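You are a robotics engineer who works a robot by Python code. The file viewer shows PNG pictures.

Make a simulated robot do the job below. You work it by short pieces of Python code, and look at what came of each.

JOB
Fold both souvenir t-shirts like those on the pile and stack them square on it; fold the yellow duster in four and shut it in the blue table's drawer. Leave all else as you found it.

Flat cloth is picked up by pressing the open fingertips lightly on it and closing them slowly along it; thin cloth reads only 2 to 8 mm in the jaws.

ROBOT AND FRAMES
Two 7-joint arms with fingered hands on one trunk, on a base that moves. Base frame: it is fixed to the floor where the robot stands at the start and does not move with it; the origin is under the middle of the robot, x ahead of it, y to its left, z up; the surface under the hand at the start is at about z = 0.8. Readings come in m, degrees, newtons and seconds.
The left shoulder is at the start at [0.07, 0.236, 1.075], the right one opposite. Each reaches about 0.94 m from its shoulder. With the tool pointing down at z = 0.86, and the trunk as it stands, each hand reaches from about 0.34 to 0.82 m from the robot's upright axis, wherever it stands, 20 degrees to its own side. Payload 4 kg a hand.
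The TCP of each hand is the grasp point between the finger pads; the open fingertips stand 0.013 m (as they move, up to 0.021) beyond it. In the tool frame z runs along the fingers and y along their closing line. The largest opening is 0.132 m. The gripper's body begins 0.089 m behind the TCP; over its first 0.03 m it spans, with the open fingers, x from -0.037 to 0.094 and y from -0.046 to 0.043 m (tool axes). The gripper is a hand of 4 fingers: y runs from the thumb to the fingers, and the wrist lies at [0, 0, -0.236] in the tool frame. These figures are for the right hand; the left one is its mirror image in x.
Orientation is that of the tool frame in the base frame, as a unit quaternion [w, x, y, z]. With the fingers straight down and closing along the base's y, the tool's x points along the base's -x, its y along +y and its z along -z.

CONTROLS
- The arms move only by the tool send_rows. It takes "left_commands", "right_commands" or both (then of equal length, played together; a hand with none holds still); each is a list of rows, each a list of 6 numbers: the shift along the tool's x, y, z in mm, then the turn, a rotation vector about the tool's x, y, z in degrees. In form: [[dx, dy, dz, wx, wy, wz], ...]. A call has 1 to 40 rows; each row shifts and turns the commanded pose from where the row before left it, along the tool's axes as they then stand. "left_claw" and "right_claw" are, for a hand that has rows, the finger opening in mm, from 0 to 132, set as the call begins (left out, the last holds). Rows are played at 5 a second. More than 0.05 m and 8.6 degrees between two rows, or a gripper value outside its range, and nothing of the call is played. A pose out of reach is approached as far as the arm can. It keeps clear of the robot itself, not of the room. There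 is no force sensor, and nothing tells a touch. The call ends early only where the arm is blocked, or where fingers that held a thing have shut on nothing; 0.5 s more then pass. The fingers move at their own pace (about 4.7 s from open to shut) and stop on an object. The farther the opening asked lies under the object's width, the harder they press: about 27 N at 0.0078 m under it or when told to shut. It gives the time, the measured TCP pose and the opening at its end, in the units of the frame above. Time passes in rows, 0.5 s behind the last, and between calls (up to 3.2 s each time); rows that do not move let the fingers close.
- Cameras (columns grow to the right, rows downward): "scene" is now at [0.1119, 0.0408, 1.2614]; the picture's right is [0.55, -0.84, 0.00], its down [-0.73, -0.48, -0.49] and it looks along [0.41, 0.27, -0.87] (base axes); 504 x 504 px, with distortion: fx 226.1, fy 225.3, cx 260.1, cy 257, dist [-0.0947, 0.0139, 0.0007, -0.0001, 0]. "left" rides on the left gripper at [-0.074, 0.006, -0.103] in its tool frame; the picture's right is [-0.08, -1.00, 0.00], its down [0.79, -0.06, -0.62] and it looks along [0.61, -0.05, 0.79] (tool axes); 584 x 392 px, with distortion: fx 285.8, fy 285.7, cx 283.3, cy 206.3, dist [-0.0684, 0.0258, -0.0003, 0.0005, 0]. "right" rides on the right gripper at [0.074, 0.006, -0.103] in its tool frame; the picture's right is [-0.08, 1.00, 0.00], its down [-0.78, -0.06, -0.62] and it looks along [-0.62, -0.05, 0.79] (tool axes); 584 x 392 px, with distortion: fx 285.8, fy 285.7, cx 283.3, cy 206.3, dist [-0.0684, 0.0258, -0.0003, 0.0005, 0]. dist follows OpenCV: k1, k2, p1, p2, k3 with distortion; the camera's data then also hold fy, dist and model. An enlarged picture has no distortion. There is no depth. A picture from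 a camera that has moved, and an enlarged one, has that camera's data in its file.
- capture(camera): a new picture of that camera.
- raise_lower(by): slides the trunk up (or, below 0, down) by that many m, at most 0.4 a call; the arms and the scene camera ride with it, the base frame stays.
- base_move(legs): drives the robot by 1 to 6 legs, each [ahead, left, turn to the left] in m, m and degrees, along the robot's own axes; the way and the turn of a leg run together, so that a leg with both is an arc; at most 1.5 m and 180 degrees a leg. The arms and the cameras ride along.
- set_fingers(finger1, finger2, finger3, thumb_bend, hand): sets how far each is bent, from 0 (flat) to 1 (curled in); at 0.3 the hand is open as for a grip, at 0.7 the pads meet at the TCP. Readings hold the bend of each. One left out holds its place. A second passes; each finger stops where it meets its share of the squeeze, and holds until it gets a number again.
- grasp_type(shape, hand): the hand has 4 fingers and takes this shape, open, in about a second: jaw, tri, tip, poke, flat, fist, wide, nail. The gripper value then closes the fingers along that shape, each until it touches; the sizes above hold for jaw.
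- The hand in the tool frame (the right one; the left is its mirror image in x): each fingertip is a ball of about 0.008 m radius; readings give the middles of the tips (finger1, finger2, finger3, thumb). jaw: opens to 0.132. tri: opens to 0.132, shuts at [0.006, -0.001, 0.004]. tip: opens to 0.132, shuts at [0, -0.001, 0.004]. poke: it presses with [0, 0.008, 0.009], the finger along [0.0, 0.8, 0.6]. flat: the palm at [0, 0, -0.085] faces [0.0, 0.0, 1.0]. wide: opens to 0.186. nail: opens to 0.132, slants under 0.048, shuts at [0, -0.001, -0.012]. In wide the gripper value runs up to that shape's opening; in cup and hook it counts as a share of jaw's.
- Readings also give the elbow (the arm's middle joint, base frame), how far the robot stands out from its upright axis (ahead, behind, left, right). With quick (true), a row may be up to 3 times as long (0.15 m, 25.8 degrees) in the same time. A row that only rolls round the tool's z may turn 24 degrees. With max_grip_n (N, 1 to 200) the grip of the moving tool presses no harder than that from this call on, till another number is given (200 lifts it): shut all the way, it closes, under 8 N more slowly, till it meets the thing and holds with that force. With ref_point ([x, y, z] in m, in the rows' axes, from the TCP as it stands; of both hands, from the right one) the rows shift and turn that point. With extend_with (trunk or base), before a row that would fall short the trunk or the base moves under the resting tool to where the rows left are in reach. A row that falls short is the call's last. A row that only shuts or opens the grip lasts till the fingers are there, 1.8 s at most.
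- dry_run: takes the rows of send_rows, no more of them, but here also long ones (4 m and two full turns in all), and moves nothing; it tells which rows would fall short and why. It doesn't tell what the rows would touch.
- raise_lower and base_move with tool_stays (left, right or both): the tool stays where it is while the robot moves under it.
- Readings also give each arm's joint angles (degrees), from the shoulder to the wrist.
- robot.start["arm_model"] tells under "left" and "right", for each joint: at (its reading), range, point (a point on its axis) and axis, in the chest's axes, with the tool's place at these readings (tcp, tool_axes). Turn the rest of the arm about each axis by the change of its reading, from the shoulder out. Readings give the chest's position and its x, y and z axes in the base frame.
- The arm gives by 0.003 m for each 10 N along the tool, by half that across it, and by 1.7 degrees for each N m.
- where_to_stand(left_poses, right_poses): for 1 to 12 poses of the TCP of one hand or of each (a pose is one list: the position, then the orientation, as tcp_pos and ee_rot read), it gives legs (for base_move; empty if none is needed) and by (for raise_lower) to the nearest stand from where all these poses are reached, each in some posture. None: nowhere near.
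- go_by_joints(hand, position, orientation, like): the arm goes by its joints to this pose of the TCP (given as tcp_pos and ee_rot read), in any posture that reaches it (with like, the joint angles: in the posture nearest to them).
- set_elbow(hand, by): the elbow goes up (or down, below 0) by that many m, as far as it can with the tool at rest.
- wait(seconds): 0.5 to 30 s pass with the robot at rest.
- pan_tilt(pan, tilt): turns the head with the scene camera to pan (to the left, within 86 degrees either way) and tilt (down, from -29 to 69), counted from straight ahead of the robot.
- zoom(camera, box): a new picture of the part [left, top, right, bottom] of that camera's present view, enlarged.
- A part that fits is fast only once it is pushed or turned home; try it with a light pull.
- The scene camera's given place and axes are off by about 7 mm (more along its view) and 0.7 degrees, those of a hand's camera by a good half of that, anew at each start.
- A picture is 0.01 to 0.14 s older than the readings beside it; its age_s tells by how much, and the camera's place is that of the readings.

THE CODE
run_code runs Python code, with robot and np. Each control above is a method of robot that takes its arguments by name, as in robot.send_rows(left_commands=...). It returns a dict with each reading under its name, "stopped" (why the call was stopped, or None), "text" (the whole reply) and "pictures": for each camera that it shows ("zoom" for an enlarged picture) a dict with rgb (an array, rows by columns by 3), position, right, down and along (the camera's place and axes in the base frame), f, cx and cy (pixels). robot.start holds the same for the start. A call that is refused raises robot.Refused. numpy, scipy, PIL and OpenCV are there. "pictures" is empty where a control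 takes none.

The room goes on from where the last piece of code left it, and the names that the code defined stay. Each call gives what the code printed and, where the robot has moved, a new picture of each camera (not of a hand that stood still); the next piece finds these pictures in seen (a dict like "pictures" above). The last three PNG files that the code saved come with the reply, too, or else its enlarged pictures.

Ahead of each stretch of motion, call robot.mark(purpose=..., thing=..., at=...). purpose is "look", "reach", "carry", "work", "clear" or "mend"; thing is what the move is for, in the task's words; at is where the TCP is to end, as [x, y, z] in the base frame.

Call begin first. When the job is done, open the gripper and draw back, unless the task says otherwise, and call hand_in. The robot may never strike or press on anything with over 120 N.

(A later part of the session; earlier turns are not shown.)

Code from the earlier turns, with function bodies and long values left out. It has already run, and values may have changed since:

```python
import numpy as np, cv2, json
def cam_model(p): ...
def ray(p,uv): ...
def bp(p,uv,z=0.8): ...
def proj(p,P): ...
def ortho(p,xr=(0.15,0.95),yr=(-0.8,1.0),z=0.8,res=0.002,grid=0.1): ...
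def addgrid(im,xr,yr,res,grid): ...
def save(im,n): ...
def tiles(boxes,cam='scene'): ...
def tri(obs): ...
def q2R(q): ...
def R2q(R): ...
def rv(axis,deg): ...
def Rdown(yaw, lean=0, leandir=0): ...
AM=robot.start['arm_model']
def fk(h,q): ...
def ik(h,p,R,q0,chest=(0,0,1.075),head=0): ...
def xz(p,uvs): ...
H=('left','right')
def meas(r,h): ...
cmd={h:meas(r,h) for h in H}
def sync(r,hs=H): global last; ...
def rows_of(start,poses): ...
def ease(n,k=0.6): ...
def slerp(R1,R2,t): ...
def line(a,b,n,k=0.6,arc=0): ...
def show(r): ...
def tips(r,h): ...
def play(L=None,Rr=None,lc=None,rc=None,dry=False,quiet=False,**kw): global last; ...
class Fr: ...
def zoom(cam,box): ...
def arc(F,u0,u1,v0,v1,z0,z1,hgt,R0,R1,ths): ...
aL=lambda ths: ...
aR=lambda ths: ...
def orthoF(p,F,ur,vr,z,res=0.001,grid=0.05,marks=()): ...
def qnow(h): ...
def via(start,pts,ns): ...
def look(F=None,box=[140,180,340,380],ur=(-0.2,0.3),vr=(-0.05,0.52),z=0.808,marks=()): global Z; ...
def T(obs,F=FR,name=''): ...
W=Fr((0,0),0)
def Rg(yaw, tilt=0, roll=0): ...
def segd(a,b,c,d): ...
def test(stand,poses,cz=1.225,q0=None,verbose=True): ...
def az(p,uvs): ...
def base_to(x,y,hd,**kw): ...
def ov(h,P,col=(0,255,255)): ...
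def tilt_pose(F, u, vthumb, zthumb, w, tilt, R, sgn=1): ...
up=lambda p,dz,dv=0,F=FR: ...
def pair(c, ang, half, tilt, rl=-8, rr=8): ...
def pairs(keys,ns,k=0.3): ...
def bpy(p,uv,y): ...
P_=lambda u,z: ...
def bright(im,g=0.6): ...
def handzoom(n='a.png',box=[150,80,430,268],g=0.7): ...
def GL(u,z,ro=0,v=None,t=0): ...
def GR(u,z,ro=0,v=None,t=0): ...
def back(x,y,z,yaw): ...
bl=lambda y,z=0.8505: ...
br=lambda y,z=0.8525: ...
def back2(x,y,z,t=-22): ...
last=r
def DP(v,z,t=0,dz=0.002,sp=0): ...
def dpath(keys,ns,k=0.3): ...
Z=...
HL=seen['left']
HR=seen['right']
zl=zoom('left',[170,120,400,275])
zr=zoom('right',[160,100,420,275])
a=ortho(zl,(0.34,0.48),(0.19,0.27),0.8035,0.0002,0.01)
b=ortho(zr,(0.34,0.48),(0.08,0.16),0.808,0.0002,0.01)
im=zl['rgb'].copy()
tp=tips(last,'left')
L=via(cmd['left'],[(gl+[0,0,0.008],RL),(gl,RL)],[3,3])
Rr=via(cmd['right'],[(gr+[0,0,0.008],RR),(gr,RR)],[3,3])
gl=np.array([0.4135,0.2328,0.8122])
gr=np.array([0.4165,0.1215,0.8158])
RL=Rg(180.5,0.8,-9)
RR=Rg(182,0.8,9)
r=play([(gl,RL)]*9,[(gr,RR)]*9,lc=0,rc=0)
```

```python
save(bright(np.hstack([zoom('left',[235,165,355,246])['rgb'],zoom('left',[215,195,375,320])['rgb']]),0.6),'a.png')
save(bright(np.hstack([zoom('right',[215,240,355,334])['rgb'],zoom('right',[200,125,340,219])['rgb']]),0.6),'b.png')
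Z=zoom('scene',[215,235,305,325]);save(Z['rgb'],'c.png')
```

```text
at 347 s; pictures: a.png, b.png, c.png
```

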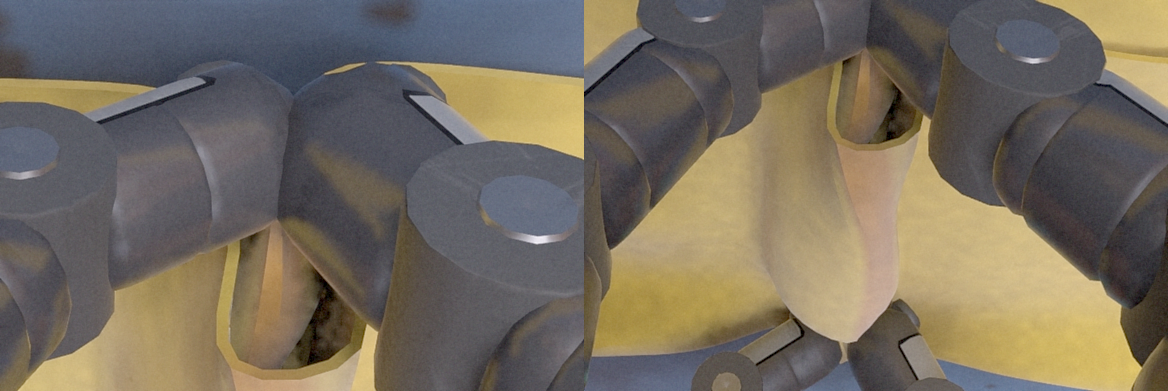

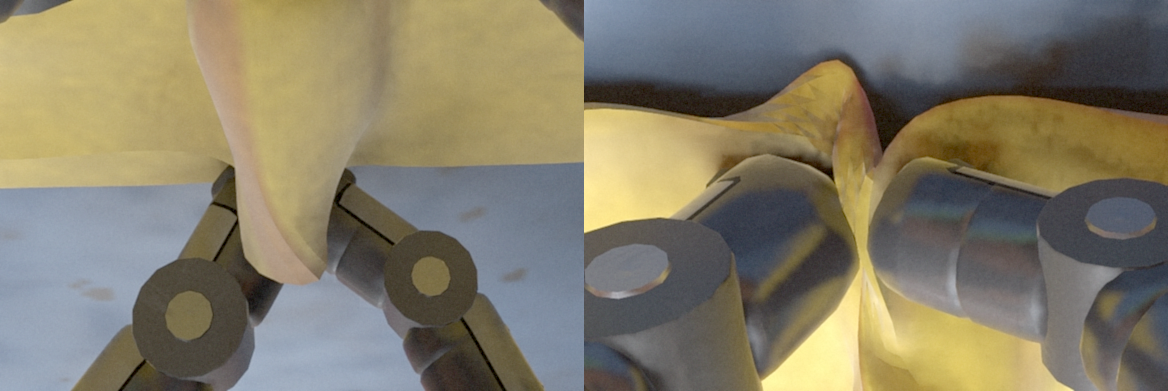

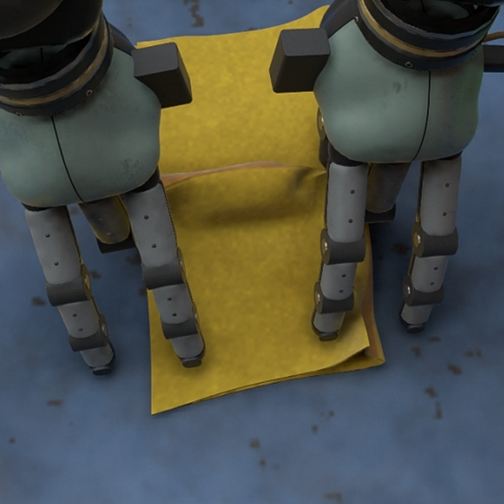

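```python
robot.mark(purpose='work',thing='yellow duster',at=[0.4135,0.232,0.828])
r=play(line(cmd['left'],(gl+[0.001,-0.001,0.016],RL),3),line(cmd['right'],(gr+[0,0,0.016],RR),3))
save(bright(np.hstack([zoom('left',[215,145,375,252])['rgb'],zoom('right',[215,240,355,334])['rgb']]),0.6),'a.png')
```

```text
t 348.5 stopped None base [-0.0076, 0.2239, -11.6] chest [-0.0035, 0.2222, 1.2236]
left tcp [0.4148 0.2313 0.8279] err mm [ 0.3 -0.5 -0.3] deg [ 0.1 -0.1  0.1] open 0.0 bend [0.27, 0.73, 0.27, 0.68] q [93.7, 34.2, -111.6, 121.8, -62.6, -8.2, 6.8]
   tips z [0.8205 0.8223 0.828  0.8249] tool [ 0.0003  0.0001  0.0057  0.     -0.0113  0.0029]
right tcp [0.4162 0.1204 0.8319] err mm [-0.3 -1.1  0.1] deg [ 0.1 -0.2  0.4] open 0.0092 bend [0.27, 0.73, 0.27, 0.64] q [106.5, 13.8, -126.3, 110.3, -45.7, 6.7, -10.3]
   tips z [0.826  0.8286 0.8327 0.8296] tool [-0.0005  0.0007  0.0034 -0.0005 -0.0165  0.0022]
at 349 s; pictures: scene, right, left, a.png
```

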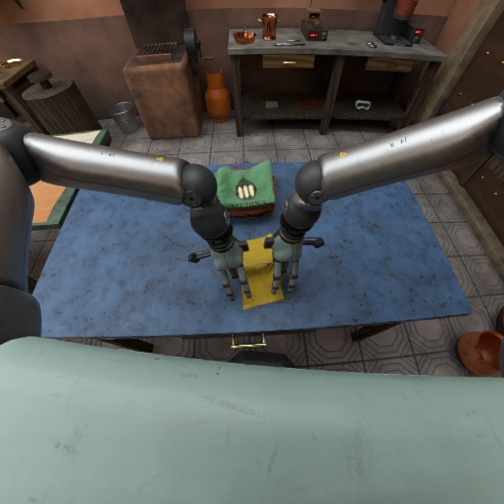

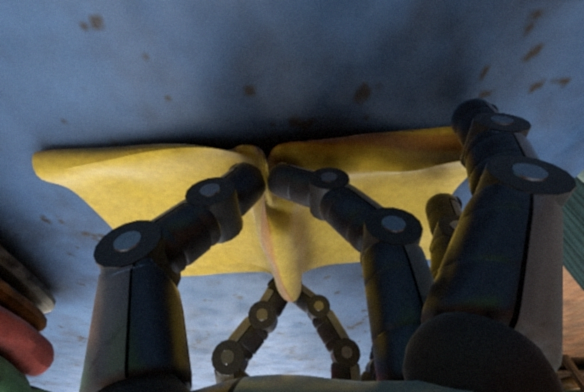

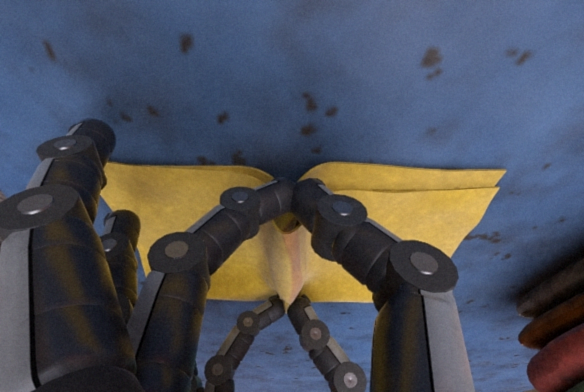

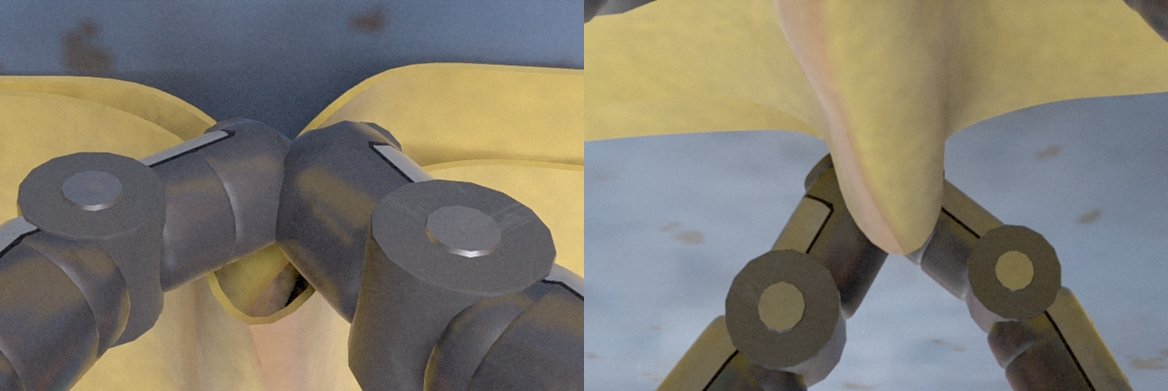

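```python
HL2=seen['left'];HR2=seen['right']
za=zoom('left',[215,145,375,252]);zb=zoom('right',[215,240,355,334])
X=T([(za,(262,323)),(zb,(900-584,255))],W,'crest at open edge')
print(bp(za,[(395,64),(130,76),(480,160),(60,95)],0.804).round(4))
print(bp(za,[(262,323)],0.83).round(4),bp(za,[(262,323)],0.84).round(4))
print(tips(last,'left').round(4))
```

```text
crest at open edge uv [0.4164 0.2189] z 0.8386 res [0.0018 0.0018]
[[0.4345 0.2342 0.804 ]
 [0.398  0.2282 0.804 ]
 [0.4506 0.2177 0.804 ]
 [0.388  0.2237 0.804 ]]
[[0.419  0.2077 0.83  ]] [[0.418  0.2206 0.84  ]]
[[0.3371 0.2532 0.8205]
 [0.4146 0.2301 0.8223]
 [0.338  0.2059 0.828 ]
 [0.4261 0.231  0.8249]]
at 349 s; pictures: 429_zoom.png, 430_zoom.png
```

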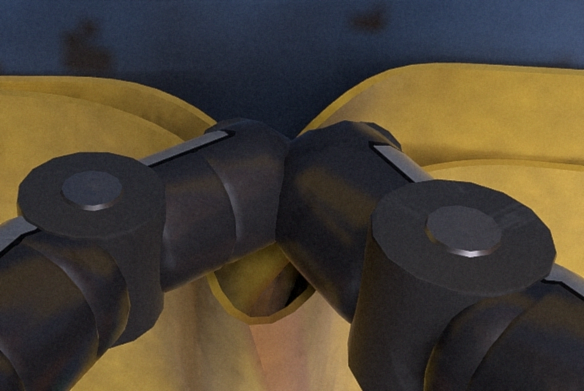

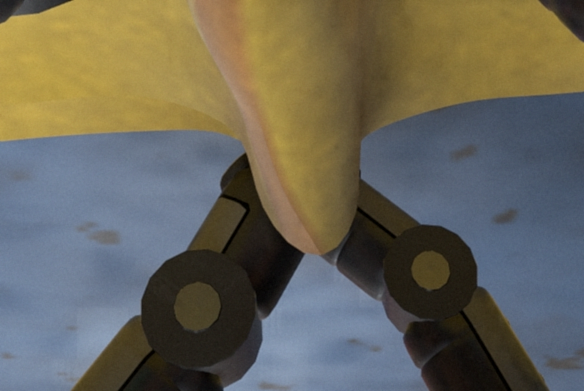

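```python
gl2=np.array([0.414,0.208,0.8225]);RL=Rg(181,0.8,-14)
robot.mark(purpose='mend',thing='yellow duster',at=[float(x) for x in gl2])
c0=cmd['left']
L=[c0,c0]+line(c0,(gl2,RL),5,k=0.4)
r=play(L,None,lc=30)
print(tips(r,'left').round(4))
save(bright(np.hstack([zoom('left',[195,105,395,239])['rgb'],zoom('right',[195,230,385,357])['rgb']]),0.6),'a.png')
```

```text
t 351.0 stopped None base [-0.0076, 0.2239, -11.6] chest [-0.0035, 0.222, 1.2236]
left tcp [0.4142 0.2068 0.8215] err mm [ 0.2 -1.2 -1. ] deg [-0.  -0.1 -0.1] open 0.0283 bend [0.01, 0.61, 0.0, 0.61] q [90.9, 34.9, -110.6, 121.1, -58.0, -10.5, 4.7]
   tips z [0.8289 0.8156 0.8392 0.8176] tool [ 0.0003  0.0219  0.0064  0.0007 -0.025   0.0039]
right tcp [0.4161 0.1203 0.8317] err mm [-0.4 -1.2 -0.1] deg [ 0.1 -0.2  0.3] open 0.0092 bend [0.27, 0.73, 0.27, 0.64] q [106.5, 13.8, -126.3, 110.3, -45.7, 6.7, -10.3]
   tips z [0.8258 0.8284 0.8325 0.8294] tool [-0.0005  0.0007  0.0034 -0.0005 -0.0165  0.0022]
[[0.3117 0.2309 0.8289]
 [0.3923 0.2046 0.8156]
 [0.3116 0.1856 0.8392]
 [0.4392 0.2056 0.8176]]
at 351 s; pictures: scene, left, a.png
```

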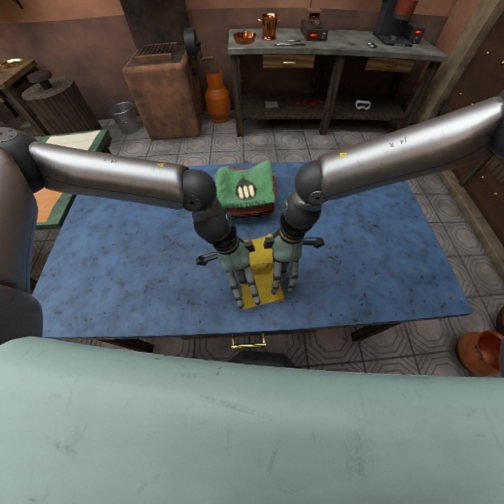

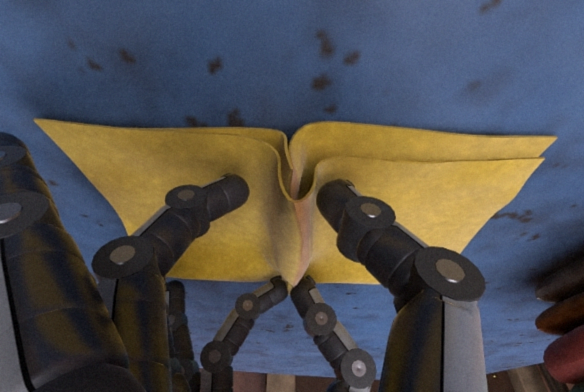

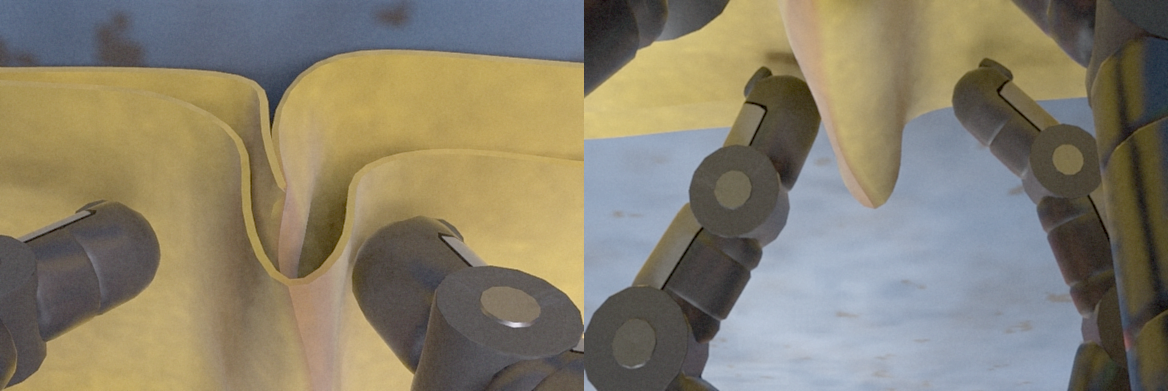

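```python
r=play([(gl2,RL)]*7,None,lc=0)
print(tips(r,'left').round(4))
save(bright(np.hstack([zoom('left',[195,105,395,239])['rgb'],zoom('right',[195,230,385,357])['rgb']]),0.6),'a.png')
```

```text
t 354.0 stopped None base [-0.0076, 0.2239, -11.6] chest [-0.0035, 0.2222, 1.2236]
left tcp [0.4141 0.207  0.8216] err mm [ 0.1 -1.  -0.9] deg [ 0. -0.  0.] open 0.0 bend [0.23, 0.7, 0.26, 0.7] q [90.9, 34.9, -110.6, 121.1, -58.0, -10.5, 4.7]
   tips z [0.8144 0.8167 0.8244 0.8174] tool [-0.0003  0.0067  0.0051  0.0003 -0.0112  0.0042]
right tcp [0.4161 0.1204 0.8316] err mm [-0.4 -1.1 -0.2] deg [ 0.1 -0.2  0.3] open 0.0092 bend [0.27, 0.73, 0.27, 0.64] q [106.5, 13.8, -126.3, 110.3, -45.7, 6.7, -10.3]
   tips z [0.8257 0.8283 0.8324 0.8293] tool [-0.0005  0.0007  0.0034 -0.0005 -0.0165  0.0022]
[[0.3327 0.2274 0.8144]
 [0.4074 0.2059 0.8167]
 [0.3364 0.1823 0.8244]
 [0.4253 0.2059 0.8174]]
at 354 s; pictures: scene, left, a.png
```

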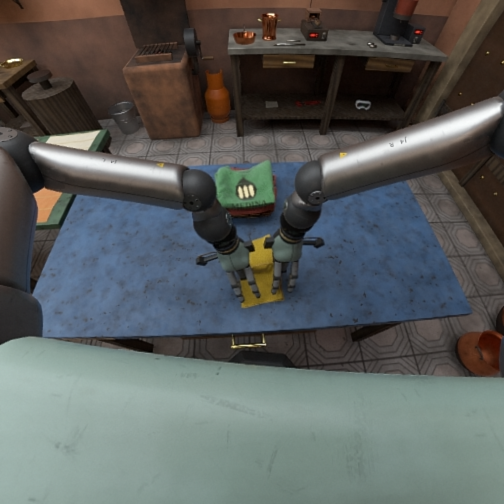

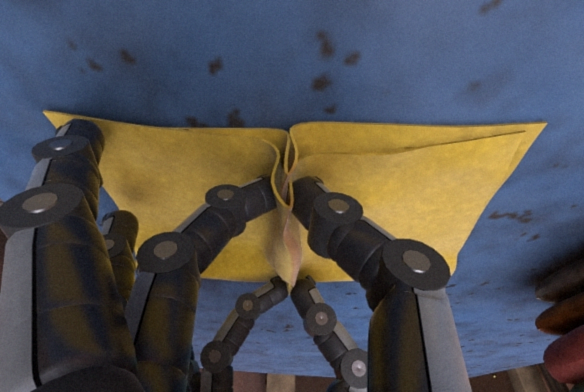

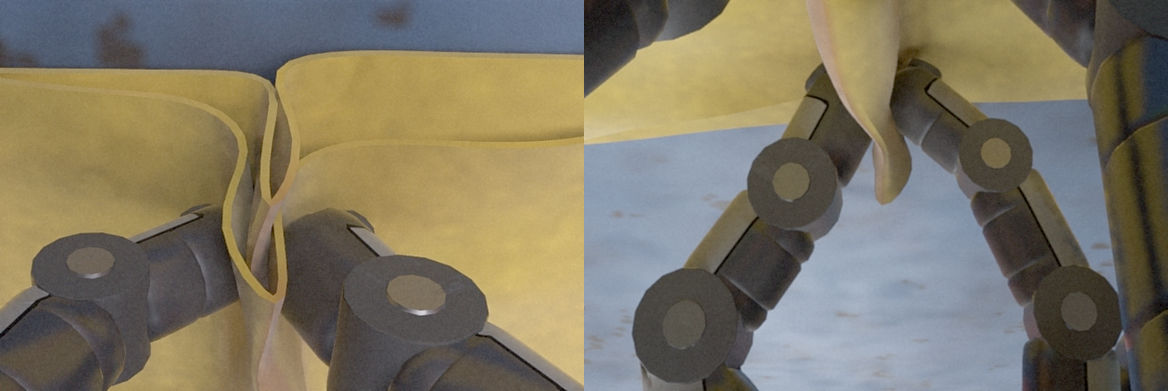

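```python
FH=Fr((0.216,0.225),-3.5)
q0={h:np.array(last[h+'_joint angles']) for h in H}
print(AM['right']['range'])
def HP(s,a,yaw=176.5,roll=0,z=0.712,v=0): return (FH.w(-s,v,z),Rg(yaw,-(90-a) if yaw>90 else (90-a),roll))
def DL(v,z,t,u=-0.075,roll=0): return (FH.w(u,v,z),Rg(266.5,t,roll))
poses=[('pre',DL(0.2,0.96,0,0.1),HP(0.06,35)),('grip',None,HP(0,35)),('mid',None,HP(0.11,45)),('end',None,HP(0.23,55)),('end45',None,HP(0.23,40)),
       ('over',DL(-0.09,0.92,0),None),('in',DL(-0.09,0.81,0),None),('laid',DL(0.07,0.70,20),None)]
for st,cz in [((-0.32,0.25,-3.5),1.225),((-0.32,0.25,-3.5),1.12),((-0.32,0.33,-10),1.12),((-0.30,0.40,-20),1.12)]:
    test(st,poses,cz=cz,q0=q0)
f=lambda p:[float(x) for x in list(p[0])+list(R2q(p[1]))]
print(robot.where_to_stand(right_poses=[f(HP(0,35)),f(HP(0.11,45)),f(HP(0.23,55))],left_poses=[f(DL(-0.09,0.92,0)),f(DL(-0.09,0.81,0)),f(DL(0.07,0.70,20))])['text'])
```

```text
[[-66.0, 170.0], [-23.0, 147.0], [-147.0, 147.0], [2.0, 144.0], [-84.0, 84.0], [-115.0, 115.0], [-172.0, 172.0]]
(-0.32, 0.25, -3.5) 1.225 worst 0.0
pre | l [ 113.   21. -128.   73.  -68.   29.   51.] e0 a0 | r [  62.    8. -121.   98.  -40.  -87.  -20.] e0 a0 d 0.471
grip | r [  51.   15. -118.   91.   44.  -75. -106.] e0 a0
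mid | r [  51.   17. -106.  106.  -39.  -88.  -36.] e0 a0
end | r [ 32.  21. -96. 117. -36. -99. -49.] e0 a0
end45 | r [  42.   12. -115.  112.  -41. -109.  -25.] e0 a0
over | l [ 112.   -5. -115.   92.  -62.   20.   97.] e0 a0
in | l [  94.   -6. -115.   85.  -65.    7.   91.] e0 a0
laid | l [ 63.  37. -94.  96. -54. -11.  51.] e0 a0
(-0.32, 0.25, -3.5) 1.12 worst 77.5
pre | l [ 126.   16. -136.   71.  -69.   43.   49.] e0 a0 | r [  95.  -23. -140.  110.  -84.  -49.   60.] e6 a2 d 0.378
grip | r [  89.   -9. -130.  102.  -81.  -59.   37.] e0 a0
mid | r [  98.  -23. -134.  118.  -84.  -42.   62.] e0 a0
end | r [  98.  -23. -125.  130.  -84.  -34.   68.] e15 a4
end45 | r [  98.  -23. -131.  129.  -84.  -42.   68.] e50 a14
over | l [ 126.   -4. -114.   94.  -61.   34.   98.] e0 a0
in | l [ 111.   -5. -115.   92.  -62.   20.   97.] e0 a0
laid | l [  81.   40. -102.  108.  -57.   -4.   65.] e0 a0
(-0.32, 0.33, -10) 1.12 worst 0.0
pre | l [ 127.   18. -134.   76.  -69.   42.   58.] e0 a0 | r [  94.  -17. -142.  115.  -84.  -60.   56.] e0 a0 d 0.392
grip | r [  71.   24. -111.  112.  -24.  -78.  -50.] e0 a0
mid | r [ 39.  31. -81. 126. -37. -90. -66.] e0 a0
end | r [  17.   31.  -72.  139.  -33. -102.  -79.] e0 a0
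end45 | r [  41.   27. -102.  136.  -45. -111.  -41.] e0 a0
over | l [ 125.   -9. -115.   85.  -62.   37.  101.] e0 a0
in | l [ 109.   -9. -115.   83.  -64.   22.  100.] e0 a0
laid | l [  80.   36. -101.  109.  -56.   -8.   75.] e0 a0
(-0.3, 0.4, -20) 1.12 worst 0.0
pre | l [ 131.   26. -133.   87.  -70.   37.   70.] e0 a0 | r [  87.   15. -132.  121.  -27.  -76.  -29.] e0 a0 d 0.464
grip | r [  53.   30. -102.  112.   22.  -67. -112.] e0 a0
mid | r [ 52.  34. -92. 128. -40. -79. -59.] e0 a0
end | r [ 13.  38. -64. 142. -37. -91. -87.] e0 a0
end45 | r [  54.   31. -112.  139.  -55. -102.  -30.] e0 a0
over | l [ 124.   -8. -116.   83.  -63.   37.  108.] e0 a0
in | l [ 109.   -8. -116.   81.  -64.   23.  107.] e0 a0
laid | l [  79.   39. -100.  114.  -57.  -14.   85.] e0 a0
legs: [[-0.15, 0.0, 0.0]]
by: 0.0
at 354 s; pictures: scene
```

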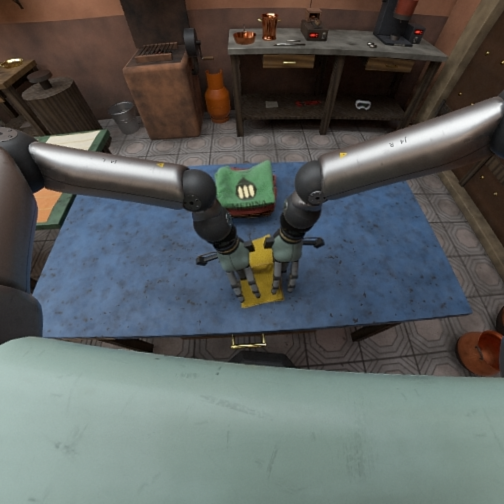

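```python
HL3=seen['left']
print(bp(HL3,[(44,111),(546,123),(524,132)],0.803).round(4))
G0={h:(cmd[h][0].copy(),cmd[h][1].copy()) for h in H}
M0=(G0['left'][0]+G0['right'][0])/2
print(M0,G0['left'][0]-G0['right'][0])
def RP(x,y,z,psi,t,lev=0):
    Q=rv([0,0,1],psi)@rv([0,1,0],t);out=[]
    for h,s in (('left',1),('right',-1)):
        d=G0[h][0]-M0;d=d+np.array([0,0,s*lev])
        out.append((np.array([x,y,z])+Q@d,Q@G0[h][1]))
    return out
def rpath(keys,ns,k=0.2):
    L=[];Rr=[]
    for a,b,n in zip(keys[:-1],keys[1:],ns):
        for t in ease(n,k):
            l,r_=RP(*(np.array(a,float)*(1-t)+np.array(b,float)*t));L.append(l);Rr.append(r_)
    return L,Rr
k0=[M0[0],M0[1],M0[2],0,0,0]
kA=[M0[0]-0.002,M0[1],0.95,0,0,0]
kB=[0.352,0.285,0.958,-94.5,0,0]
kC=[0.349,0.24,0.92,-94.5,3,0]
kD=[0.346,0.18,0.875,-94.5,10,0.001]
kE=[0.343,0.128,0.833,-94.5,20,0.003]
q0={h:np.array(last[h+'_joint angles']) for h in H}
mid=list((np.array(kA)+np.array(kB))/2)
test((-0.008,0.224,-11.6),[(str(np.round(k[:4],2)),)+tuple(RP(*k)) for k in (kA,mid,kB,kC,kD,kE)],q0=q0)
L,Rr=rpath([k0,kA,kB,kC,kD,kE],[8,13,5,6,6])
d=play(L,Rr,dry=True)
def DR(v,z,t,u=-0.075,roll=0): return (FH.w(u,v,z),Rg(86.5,t,roll))
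poses=[('pre',HP(0.06,35),None),('grip',HP(0,35),None),('mid',HP(0.11,45),None),('end',HP(0.23,55),None),
       ('pick',None,(np.array([0.345,0.125,0.825]),Rg(86.5,22,0))),('up',None,(np.array([0.345,0.17,0.96]),Rg(86.5,0,0))),
       ('over',HP(0.23,55),DR(0.09,0.92,0)),('in',HP(0.23,55),DR(0.09,0.81,0)),('laid',HP(0.23,55),DR(-0.07,0.70,20))]
test((-0.30,0.21,-3.5),poses,q0=q0)
```

```text
[[0.3094 0.2285 0.803 ]
 [0.5195 0.2466 0.803 ]
 [0.5139 0.2413 0.803 ]]
[0.4153 0.1648 0.8272] [-0.0025  0.0865 -0.0093]
(-0.008, 0.224, -11.6) 1.225 worst 0.0
[0.41 0.16 0.95 0.  ] | l [ 110.   36. -109.  127.  -60.    6.   14.] e0 a0 | r [ 114.   20. -112.  114.  -59.   18.   -8.] e0 a0 d 0.159
[  0.38   0.22   0.95 -47.25] | l [ 113.   39. -114.  122.  -63.   21.  -41.] e0 a0 | r [ 118.    8. -108.  125.  -58.    8.   61.] e0 a0 d 0.159
[  0.35   0.28   0.96 -94.5 ] | l [ 120.   31. -121.  121.  -64.   28.  -85.] e0 a0 | r [ 124.  -14. -102.  118.  -61.   12.  124.] e0 a0 d 0.159
[  0.35   0.24   0.92 -94.5 ] | l [ 114.   21. -121.  115.  -62.   26.  -81.] e0 a0 | r [ 116.   -7. -106.  126.  -61.    1.  123.] e0 a0 d 0.159
[  0.35   0.18   0.88 -94.5 ] | l [ 109.    3. -123.  101.  -63.   29.  -77.] e0 a0 | r [ 104.    9. -112.  135.  -60.  -16.  113.] e0 a0 d 0.159
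[  0.34   0.13   0.83 -94.5 ] | l [ 103.  -16. -129.   80.  -69.   37.  -80.] e0 a0 | r [  81.   36. -105.  137.  -58.  -29.   83.] e0 a0 d 0.159
every row is in reach
left fingertips at the last pose, as now bent (base frame): [[0.413, 0.203, 0.852], [0.385, 0.134, 0.828], [0.367, 0.199, 0.86], [0.385, 0.117, 0.824]]
right fingertips at the last pose, as now bent (base frame): [[0.28, 0.205, 0.855], [0.3, 0.131, 0.831], [0.326, 0.2, 0.861], [0.299, 0.113, 0.826]]
(-0.3, 0.21, -3.5) 1.225 worst 0.0
pre | l [  64.   13. -126.  106.  -47.  -90.   -8.] e0 a0
grip | l [  72.   13. -132.  101.  -26.  -80.  -24.] e0 a0
mid | l [  55.   23. -112.  114.  -45.  -89.  -24.] e0 a0
end | l [  34.   28. -100.  124.  -43.  -99.  -38.] e0 a0
pick | r [  86.   16. -106.   59.  -57.   21.   48.] e0 a0
up | r [ 110.   -9. -131.   51.  -65.   42.   63.] e0 a0
over | l [  34.   28. -100.  124.  -43.  -99.  -38.] e0 a0 | r [ 111.  -13. -113.   86.  -64.   22.  100.] e0 a0 d 0.305
in | l [  34.   28. -100.  124.  -43.  -99.  -38.] e0 a0 | r [  93.  -14. -114.   78.  -67.    8.   93.] e0 a0 d 0.261
laid | l [  34.   28. -100.  124.  -43.  -99.  -38.] e0 a0 | r [ 63.  30. -96.  97. -54. -16.  57.] e0 a0 d 0.291
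at 354 s; pictures: scene
```

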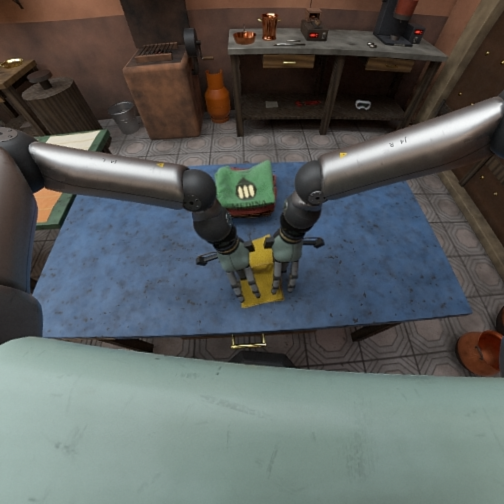

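```python
robot.mark(purpose='work',thing='yellow duster',at=[float(x) for x in RP(*kE)[0][0]])
L,Rr=rpath([k0,kA],[10],k=0.4)
r=play(L,Rr)
handzoom('a.png',[130,40,450,255],0.7)
Z=zoom('scene',[200,215,320,335]);save(Z['rgb'],'c.png')
```

```text
t 356.5 stopped None base [-0.0076, 0.2239, -11.6] chest [-0.0038, 0.2224, 1.2229]
left tcp [0.4122 0.207  0.9452] err mm [ 0.2 -1.  -0.1] deg [-0.1 -0.  -0. ] open 0.0 bend [0.26, 0.7, 0.26, 0.7] q [104.7, 37.3, -101.5, 128.4, -66.8, 4.7, 14.7]
   tips z [0.9368 0.9403 0.9481 0.941 ] tool [-0.0003  0.0067  0.0051  0.0003 -0.0112  0.0042]
right tcp [0.4146 0.1199 0.9546] err mm [ 0.1 -1.6 -0. ] deg [-0.1 -0.2  0.4] open 0.0092 bend [0.27, 0.73, 0.27, 0.64] q [119.9, 18.4, -118.0, 116.0, -52.5, 19.5, -5.9]
   tips z [0.9488 0.9513 0.9553 0.9523] tool [-0.0005  0.0007  0.0034 -0.0005 -0.0165  0.0022]
at 357 s; pictures: scene, right, left, a.png, c.png
```

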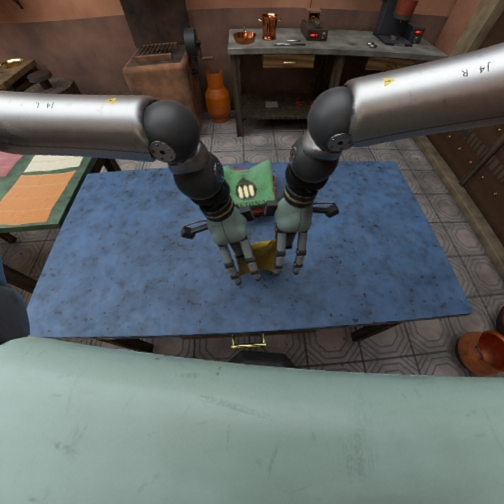

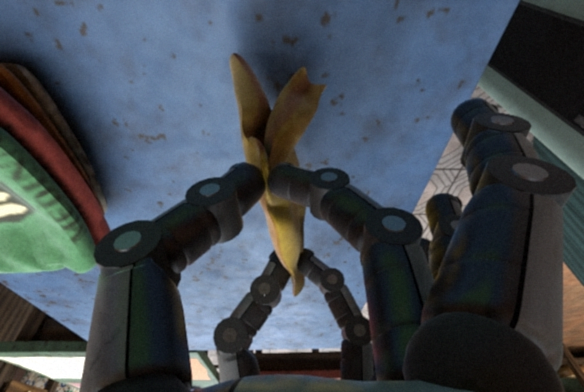

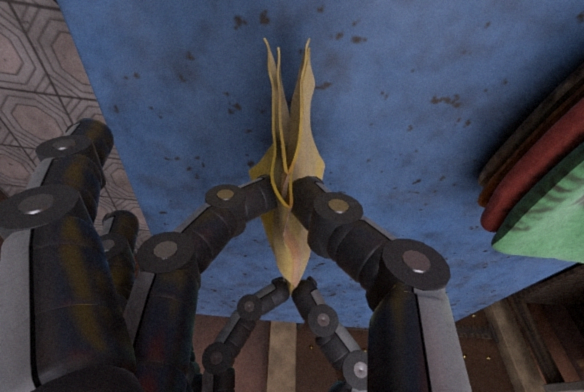

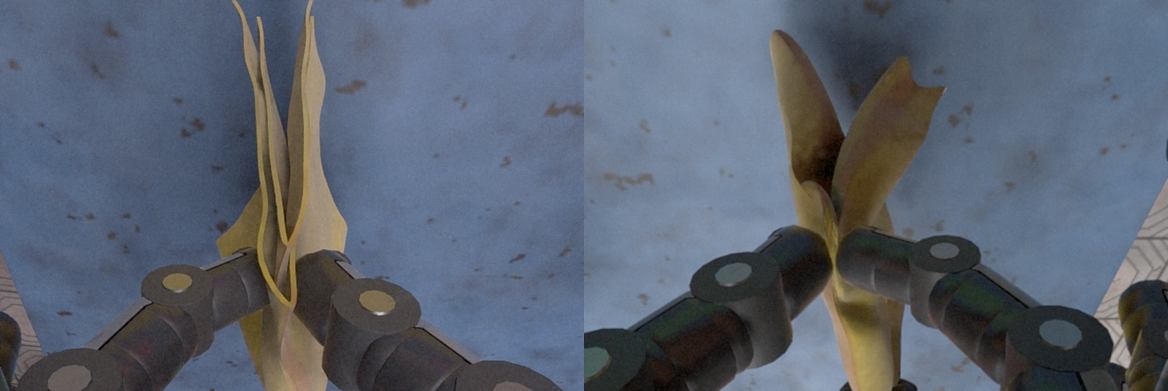

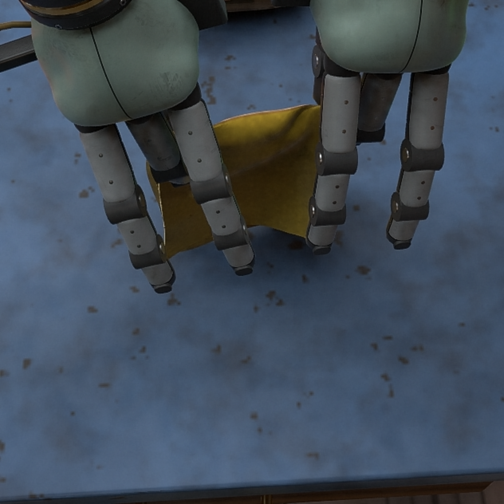

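```python
kB=[0.353,0.298,0.948,-94.5,0,0]
kC=[0.349,0.24,0.913,-94.5,3,0]
kD=[0.346,0.18,0.873,-94.5,10,0.001]
kE=[0.343,0.128,0.834,-94.5,20,0.003]
L,Rr=rpath([kA,kB,kC,kD,kE],[15,6,7,7])
d=play(L,Rr,dry=True)
if 'every row is in reach' in d['text']:
    r=play(L,Rr)
    handzoom('a.png',[0,0,584,392],0.8)
    Z=zoom('scene',[200,230,320,350]);save(Z['rgb'],'c.png')
```

```text
every row is in reach
left fingertips at the last pose, as now bent (base frame): [[0.412, 0.2, 0.851], [0.385, 0.134, 0.829], [0.367, 0.199, 0.862], [0.385, 0.117, 0.825]]
right fingertips at the last pose, as now bent (base frame): [[0.28, 0.205, 0.856], [0.3, 0.131, 0.833], [0.325, 0.2, 0.862], [0.299, 0.113, 0.827]]
t 365.7 stopped None base [-0.0076, 0.2239, -11.6] chest [-0.0039, 0.2208, 1.2227]
left tcp [0.386  0.1253 0.8325] err mm [-0.3 -1.  -0.4] deg [ 0.1 -0.4  0.1] open 0.0 bend [0.26, 0.7, 0.26, 0.7] q [101.6, -14.5, -125.1, 81.3, -72.5, 33.9, -79.5]
   tips z [0.8517 0.8286 0.8617 0.8256] tool [-0.0001  0.0068  0.0069  0.0003 -0.0099  0.0038]
right tcp [0.299  0.1282 0.8354] err mm [-0.7 -1.5  0.3] deg [-0.2  0.1 -0.1] open 0.009 bend [0.27, 0.73, 0.27, 0.64] q [96.7, 30.2, -122.2, 139.4, -44.1, -27.7, 87.9]
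   tips z [0.8564 0.8326 0.8622 0.8277] tool [-0.0005  0.0007  0.0034 -0.0005 -0.0165  0.0022]
at 366 s; pictures: scene, right, left, a.png, c.png
```

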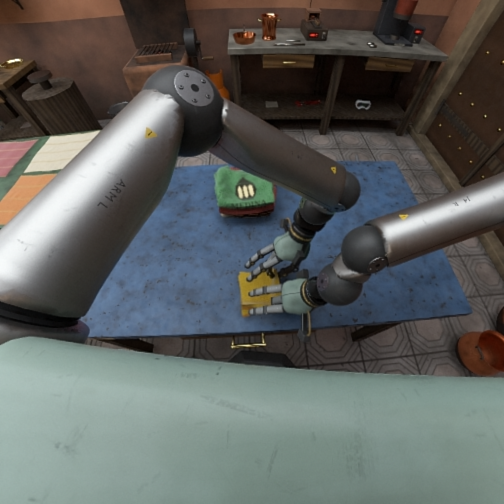

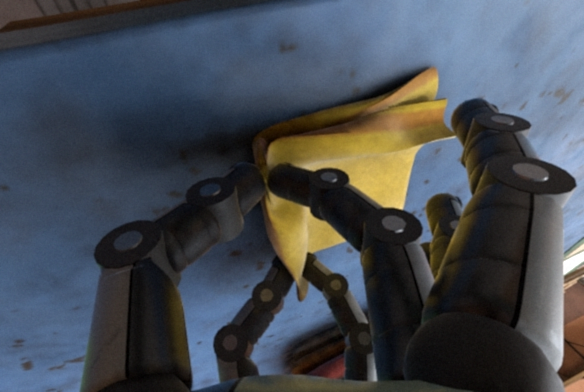

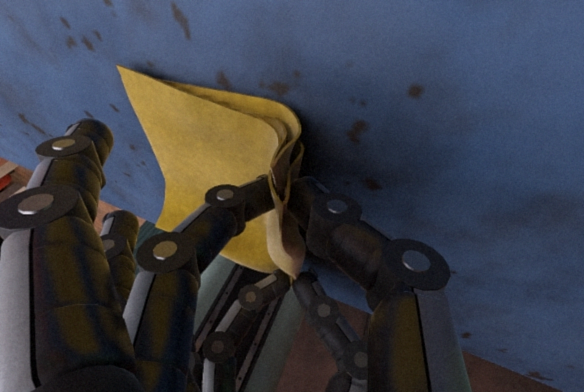

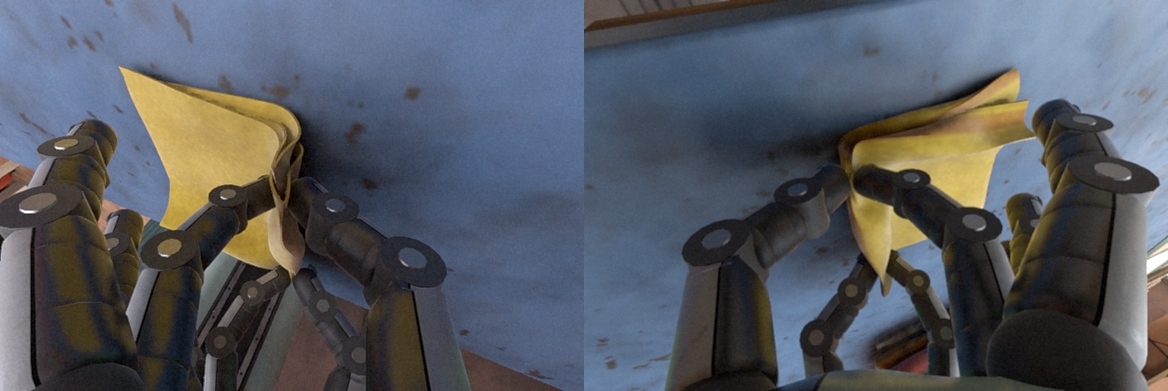

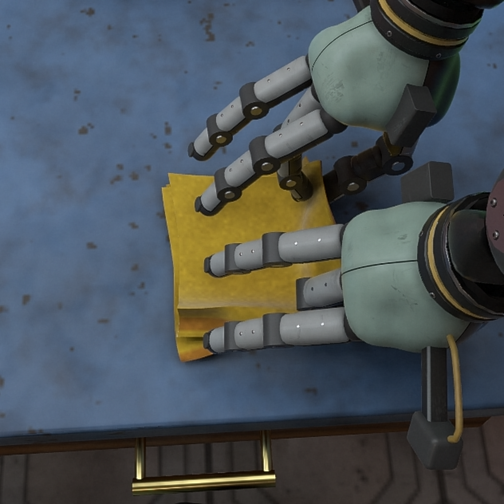

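```python
kF=[0.342,0.116,0.835,-94.5,14,0.003]
kG=[0.341,0.102,0.840,-94.5,6,0.003]
robot.mark(purpose='clear',thing='yellow duster',at=[float(x) for x in RP(*kG)[0][0]])
L,Rr=rpath([kE,kF,kG],[4,5])
r=play(L,Rr,lc=60,rc=60)
handzoom('a.png',[0,0,584,392],0.8)
Z=zoom('scene',[200,230,320,350]);save(Z['rgb'],'c.png')
```

```text
t 368.6 stopped None base [-0.0076, 0.2239, -11.6] chest [-0.0038, 0.221, 1.223]
left tcp [0.3839 0.0991 0.8382] err mm [-0.3 -0.9 -0.3] deg [-0.1  0.   0. ] open 0.0605 bend [0.01, 0.52, 0.0, 0.52] q [101.3, -4.2, -119.0, 90.2, -63.9, 25.9, -77.8]
   tips z [0.8563 0.8379 0.8671 0.8294] tool [ 0.0002  0.0376  0.0049  0.0004 -0.0401  0.0043]
right tcp [0.2969 0.1026 0.8413] err mm [-0.9 -1.4 -0.2] deg [ 0.2  0.  -0.1] open 0.0605 bend [0.0, 0.52, 0.01, 0.52] q [103.4, 17.4, -121.4, 139.2, -57.8, -22.2, 105.8]
   tips z [0.8633 0.8409 0.8695 0.8329] tool [ 0.0003  0.038   0.0051 -0.0002 -0.0403  0.0036]
at 369 s; pictures: scene, right, left, a.png, c.png
```

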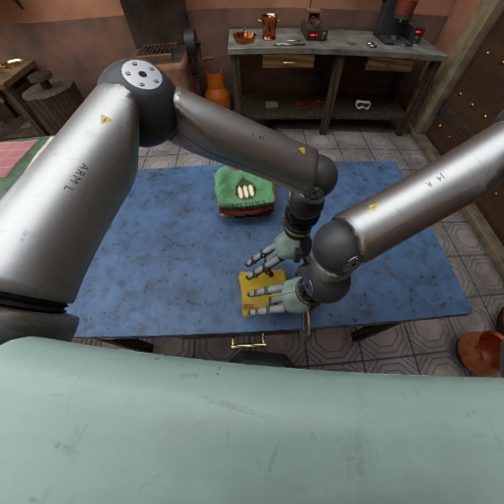

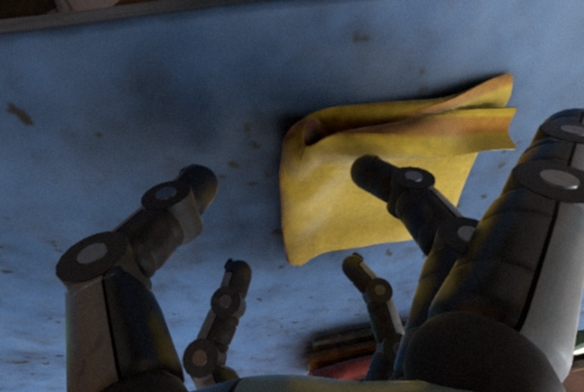

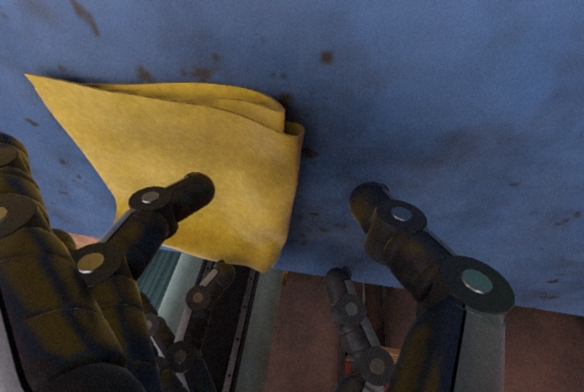

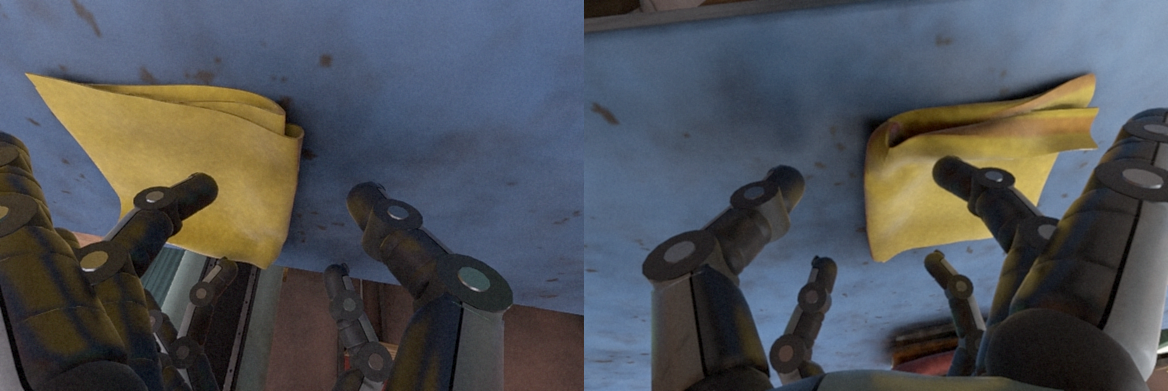

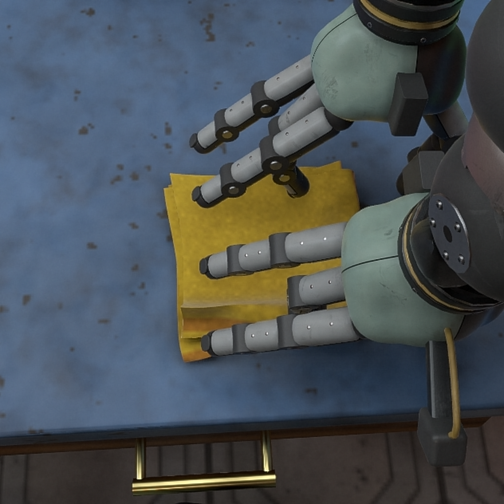

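```python
pl1=(np.array([0.392,0.125,0.885]),Rg(95,2,-12))
pl2=(np.array([0.425,0.20,0.915]),Rg(168,-22,0))
pr1=(np.array([0.298,0.098,0.875]),Rg(86.5,8,9))
pr2=(np.array([0.325,0.085,0.895]),Rg(86.5,12,3))
L=via(cmd['left'],[pl1,pl2],[4,13])
Rr=via(cmd['right'],[pr1,pr2],[6,11])
d=play(L,Rr,dry=True)
if 'every row is in reach' in d['text']:
    robot.mark(purpose='reach',thing="blue table's drawer",at=[0.15,0.228,0.76])
    r=play(L,Rr,lc=44,rc=50)
    A_L=r['pictures']['left'];A_R=r['pictures']['right']
    ZA=zoom('scene',[200,230,320,350])
    r=base_to(-0.30,0.215,-3.5,tool_stays='right')
    show(r)
    Z=zoom('scene',[170,150,350,330]);save(np.hstack([ZA['rgb'],Z['rgb']]),'c.png')
```

```text
every row is in reach
left fingertips at the last pose, as now bent (base frame): [[0.332, 0.243, 0.887], [0.392, 0.206, 0.896], [0.322, 0.198, 0.887], [0.463, 0.191, 0.926]]
right fingertips at the last pose, as now bent (base frame): [[0.306, 0.184, 0.928], [0.327, 0.122, 0.898], [0.352, 0.181, 0.929], [0.322, 0.046, 0.883]]
t 372.5 stopped None base [-0.0076, 0.2239, -11.6] chest [-0.0039, 0.2214, 1.2234]
left tcp [0.4252 0.1997 0.9151] err mm [ 0.2 -0.3  0.1] deg [-0.2 -0.3  0.1] open 0.0426 bend [0.01, 0.57, 0.01, 0.57] q [112.2, 15.1, -114.6, 133.3, -71.5, -17.0, 25.4]
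   tips z [0.8866 0.8993 0.8876 0.9239] tool [ 0.0004  0.0293  0.0051  0.0003 -0.0319  0.0036]
right tcp [0.3243 0.0843 0.8945] err mm [-0.7 -0.7 -0.5] deg [ 0.  -0.1  0. ] open 0.0504 bend [0.01, 0.55, 0.02, 0.54] q [110.1, 31.2, -117.7, 136.9, -54.3, -4.1, 93.2]
   tips z [0.9258 0.897  0.9275 0.8846] tool [-0.0003  0.033   0.0045  0.0008 -0.0353  0.0026]
Traceback (most recent call last):
  File "code146", line 11, in <module>
    A_L=r['pictures']['left'];A_R=r['pictures']['right']
        ~~~~~~~~~~~~~^^^^^^^^
KeyError: 'left'
at 372 s; pictures: scene, right, left
```

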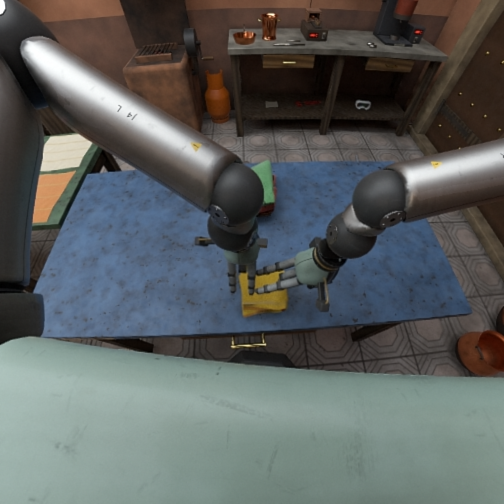

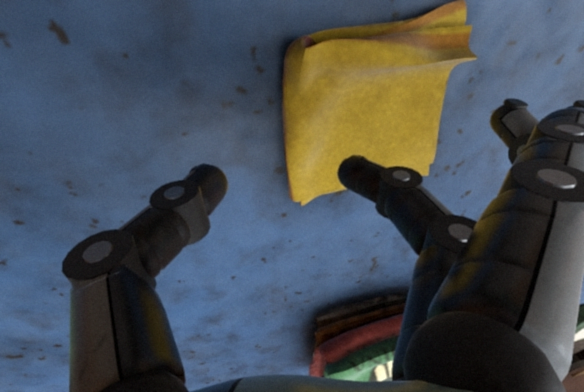

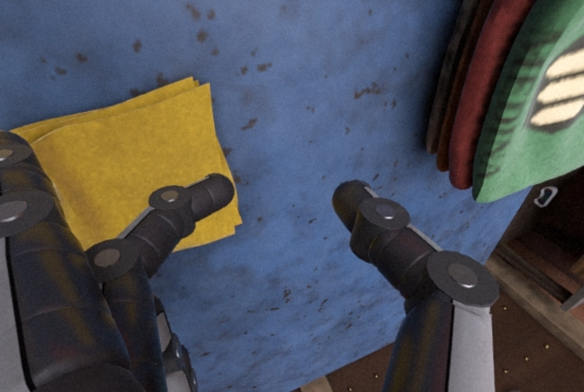

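```python
A_L=seen['left'];A_R=seen['right']
ZA=zoom('scene',[200,230,320,350]);ZH2=zoom('scene',[205,310,295,400])
robot.mark(purpose='reach',thing="blue table's drawer",at=[0.13,0.26,0.915])
r=robot.base_move(legs=[[0.0,0.012,8.1],[-0.293,-0.025,0]],tool_stays='right');sync(r);show(r)
Z=zoom('scene',[170,150,350,330]);save(np.hstack([ZA['rgb'],Z['rgb']]),'c.png')
```

```text
t 380.4 stopped None base [-0.3063, 0.2247, -3.4] chest [-0.301, 0.2277, 1.2224]
left tcp [0.1265 0.2664 0.9141] err mm [0. 0. 0.] deg [0. 0. 0.] open 0.0426 bend [0.01, 0.57, 0.01, 0.57] q [112.2, 15.0, -114.6, 133.4, -71.6, -16.9, 25.3]
   tips z [0.8856 0.8983 0.8867 0.9229] tool [ 0.0004  0.0293  0.0051  0.0003 -0.0319  0.0036]
right tcp [0.3194 0.0857 0.8943] err mm [0. 0. 0.] deg [0. 0. 0.] open 0.0504 bend [0.01, 0.55, 0.02, 0.54] q [105.7, 21.5, -122.3, 80.0, -53.5, 22.0, 62.8]
   tips z [0.9256 0.8968 0.9273 0.8844] tool [-0.0003  0.033   0.0045  0.0008 -0.0353  0.0026]
at 380 s; pictures: scene, right, left, c.png
```

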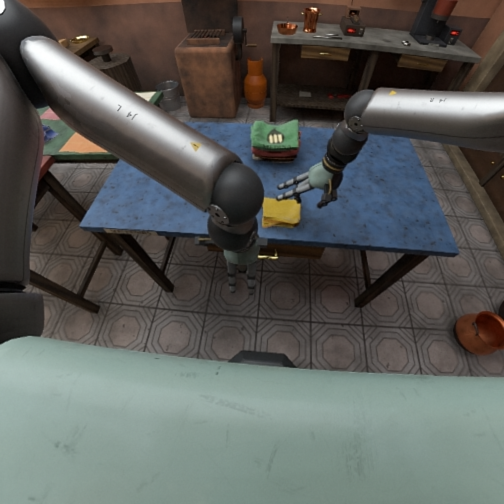

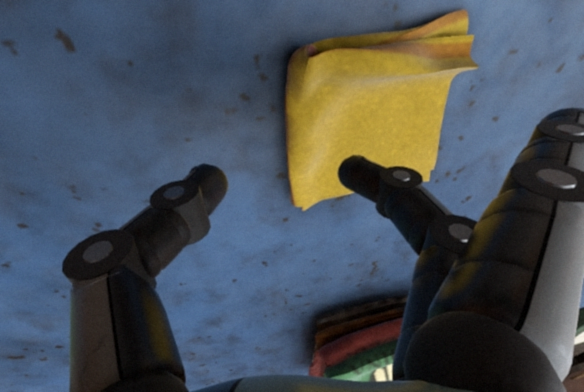

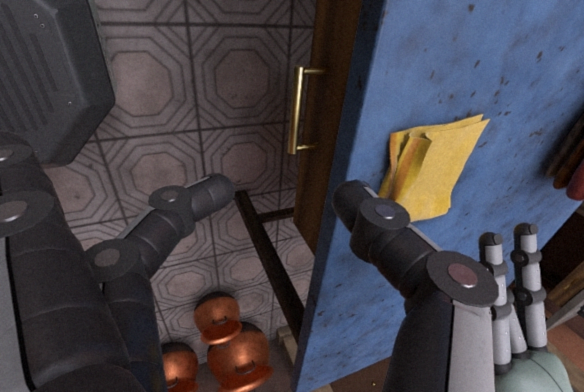

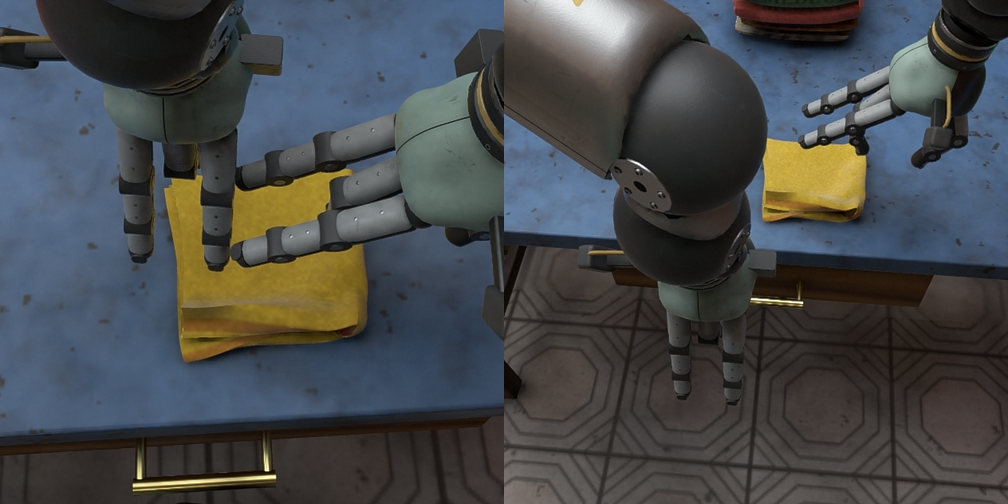

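```python
B_L=seen['left']
zh=zoom('left',[220,45,410,173]);zs=zoom('scene',[245,215,335,305])
save(bright(zh['rgb'],0.7),'a.png');save(bright(zs['rgb'],0.7),'b.png')
zf=zoom('left',[200,140,420,288]);save(bright(zf['rgb'],0.6),'c.png')
```

```text
at 380 s; pictures: a.png, b.png, c.png
```

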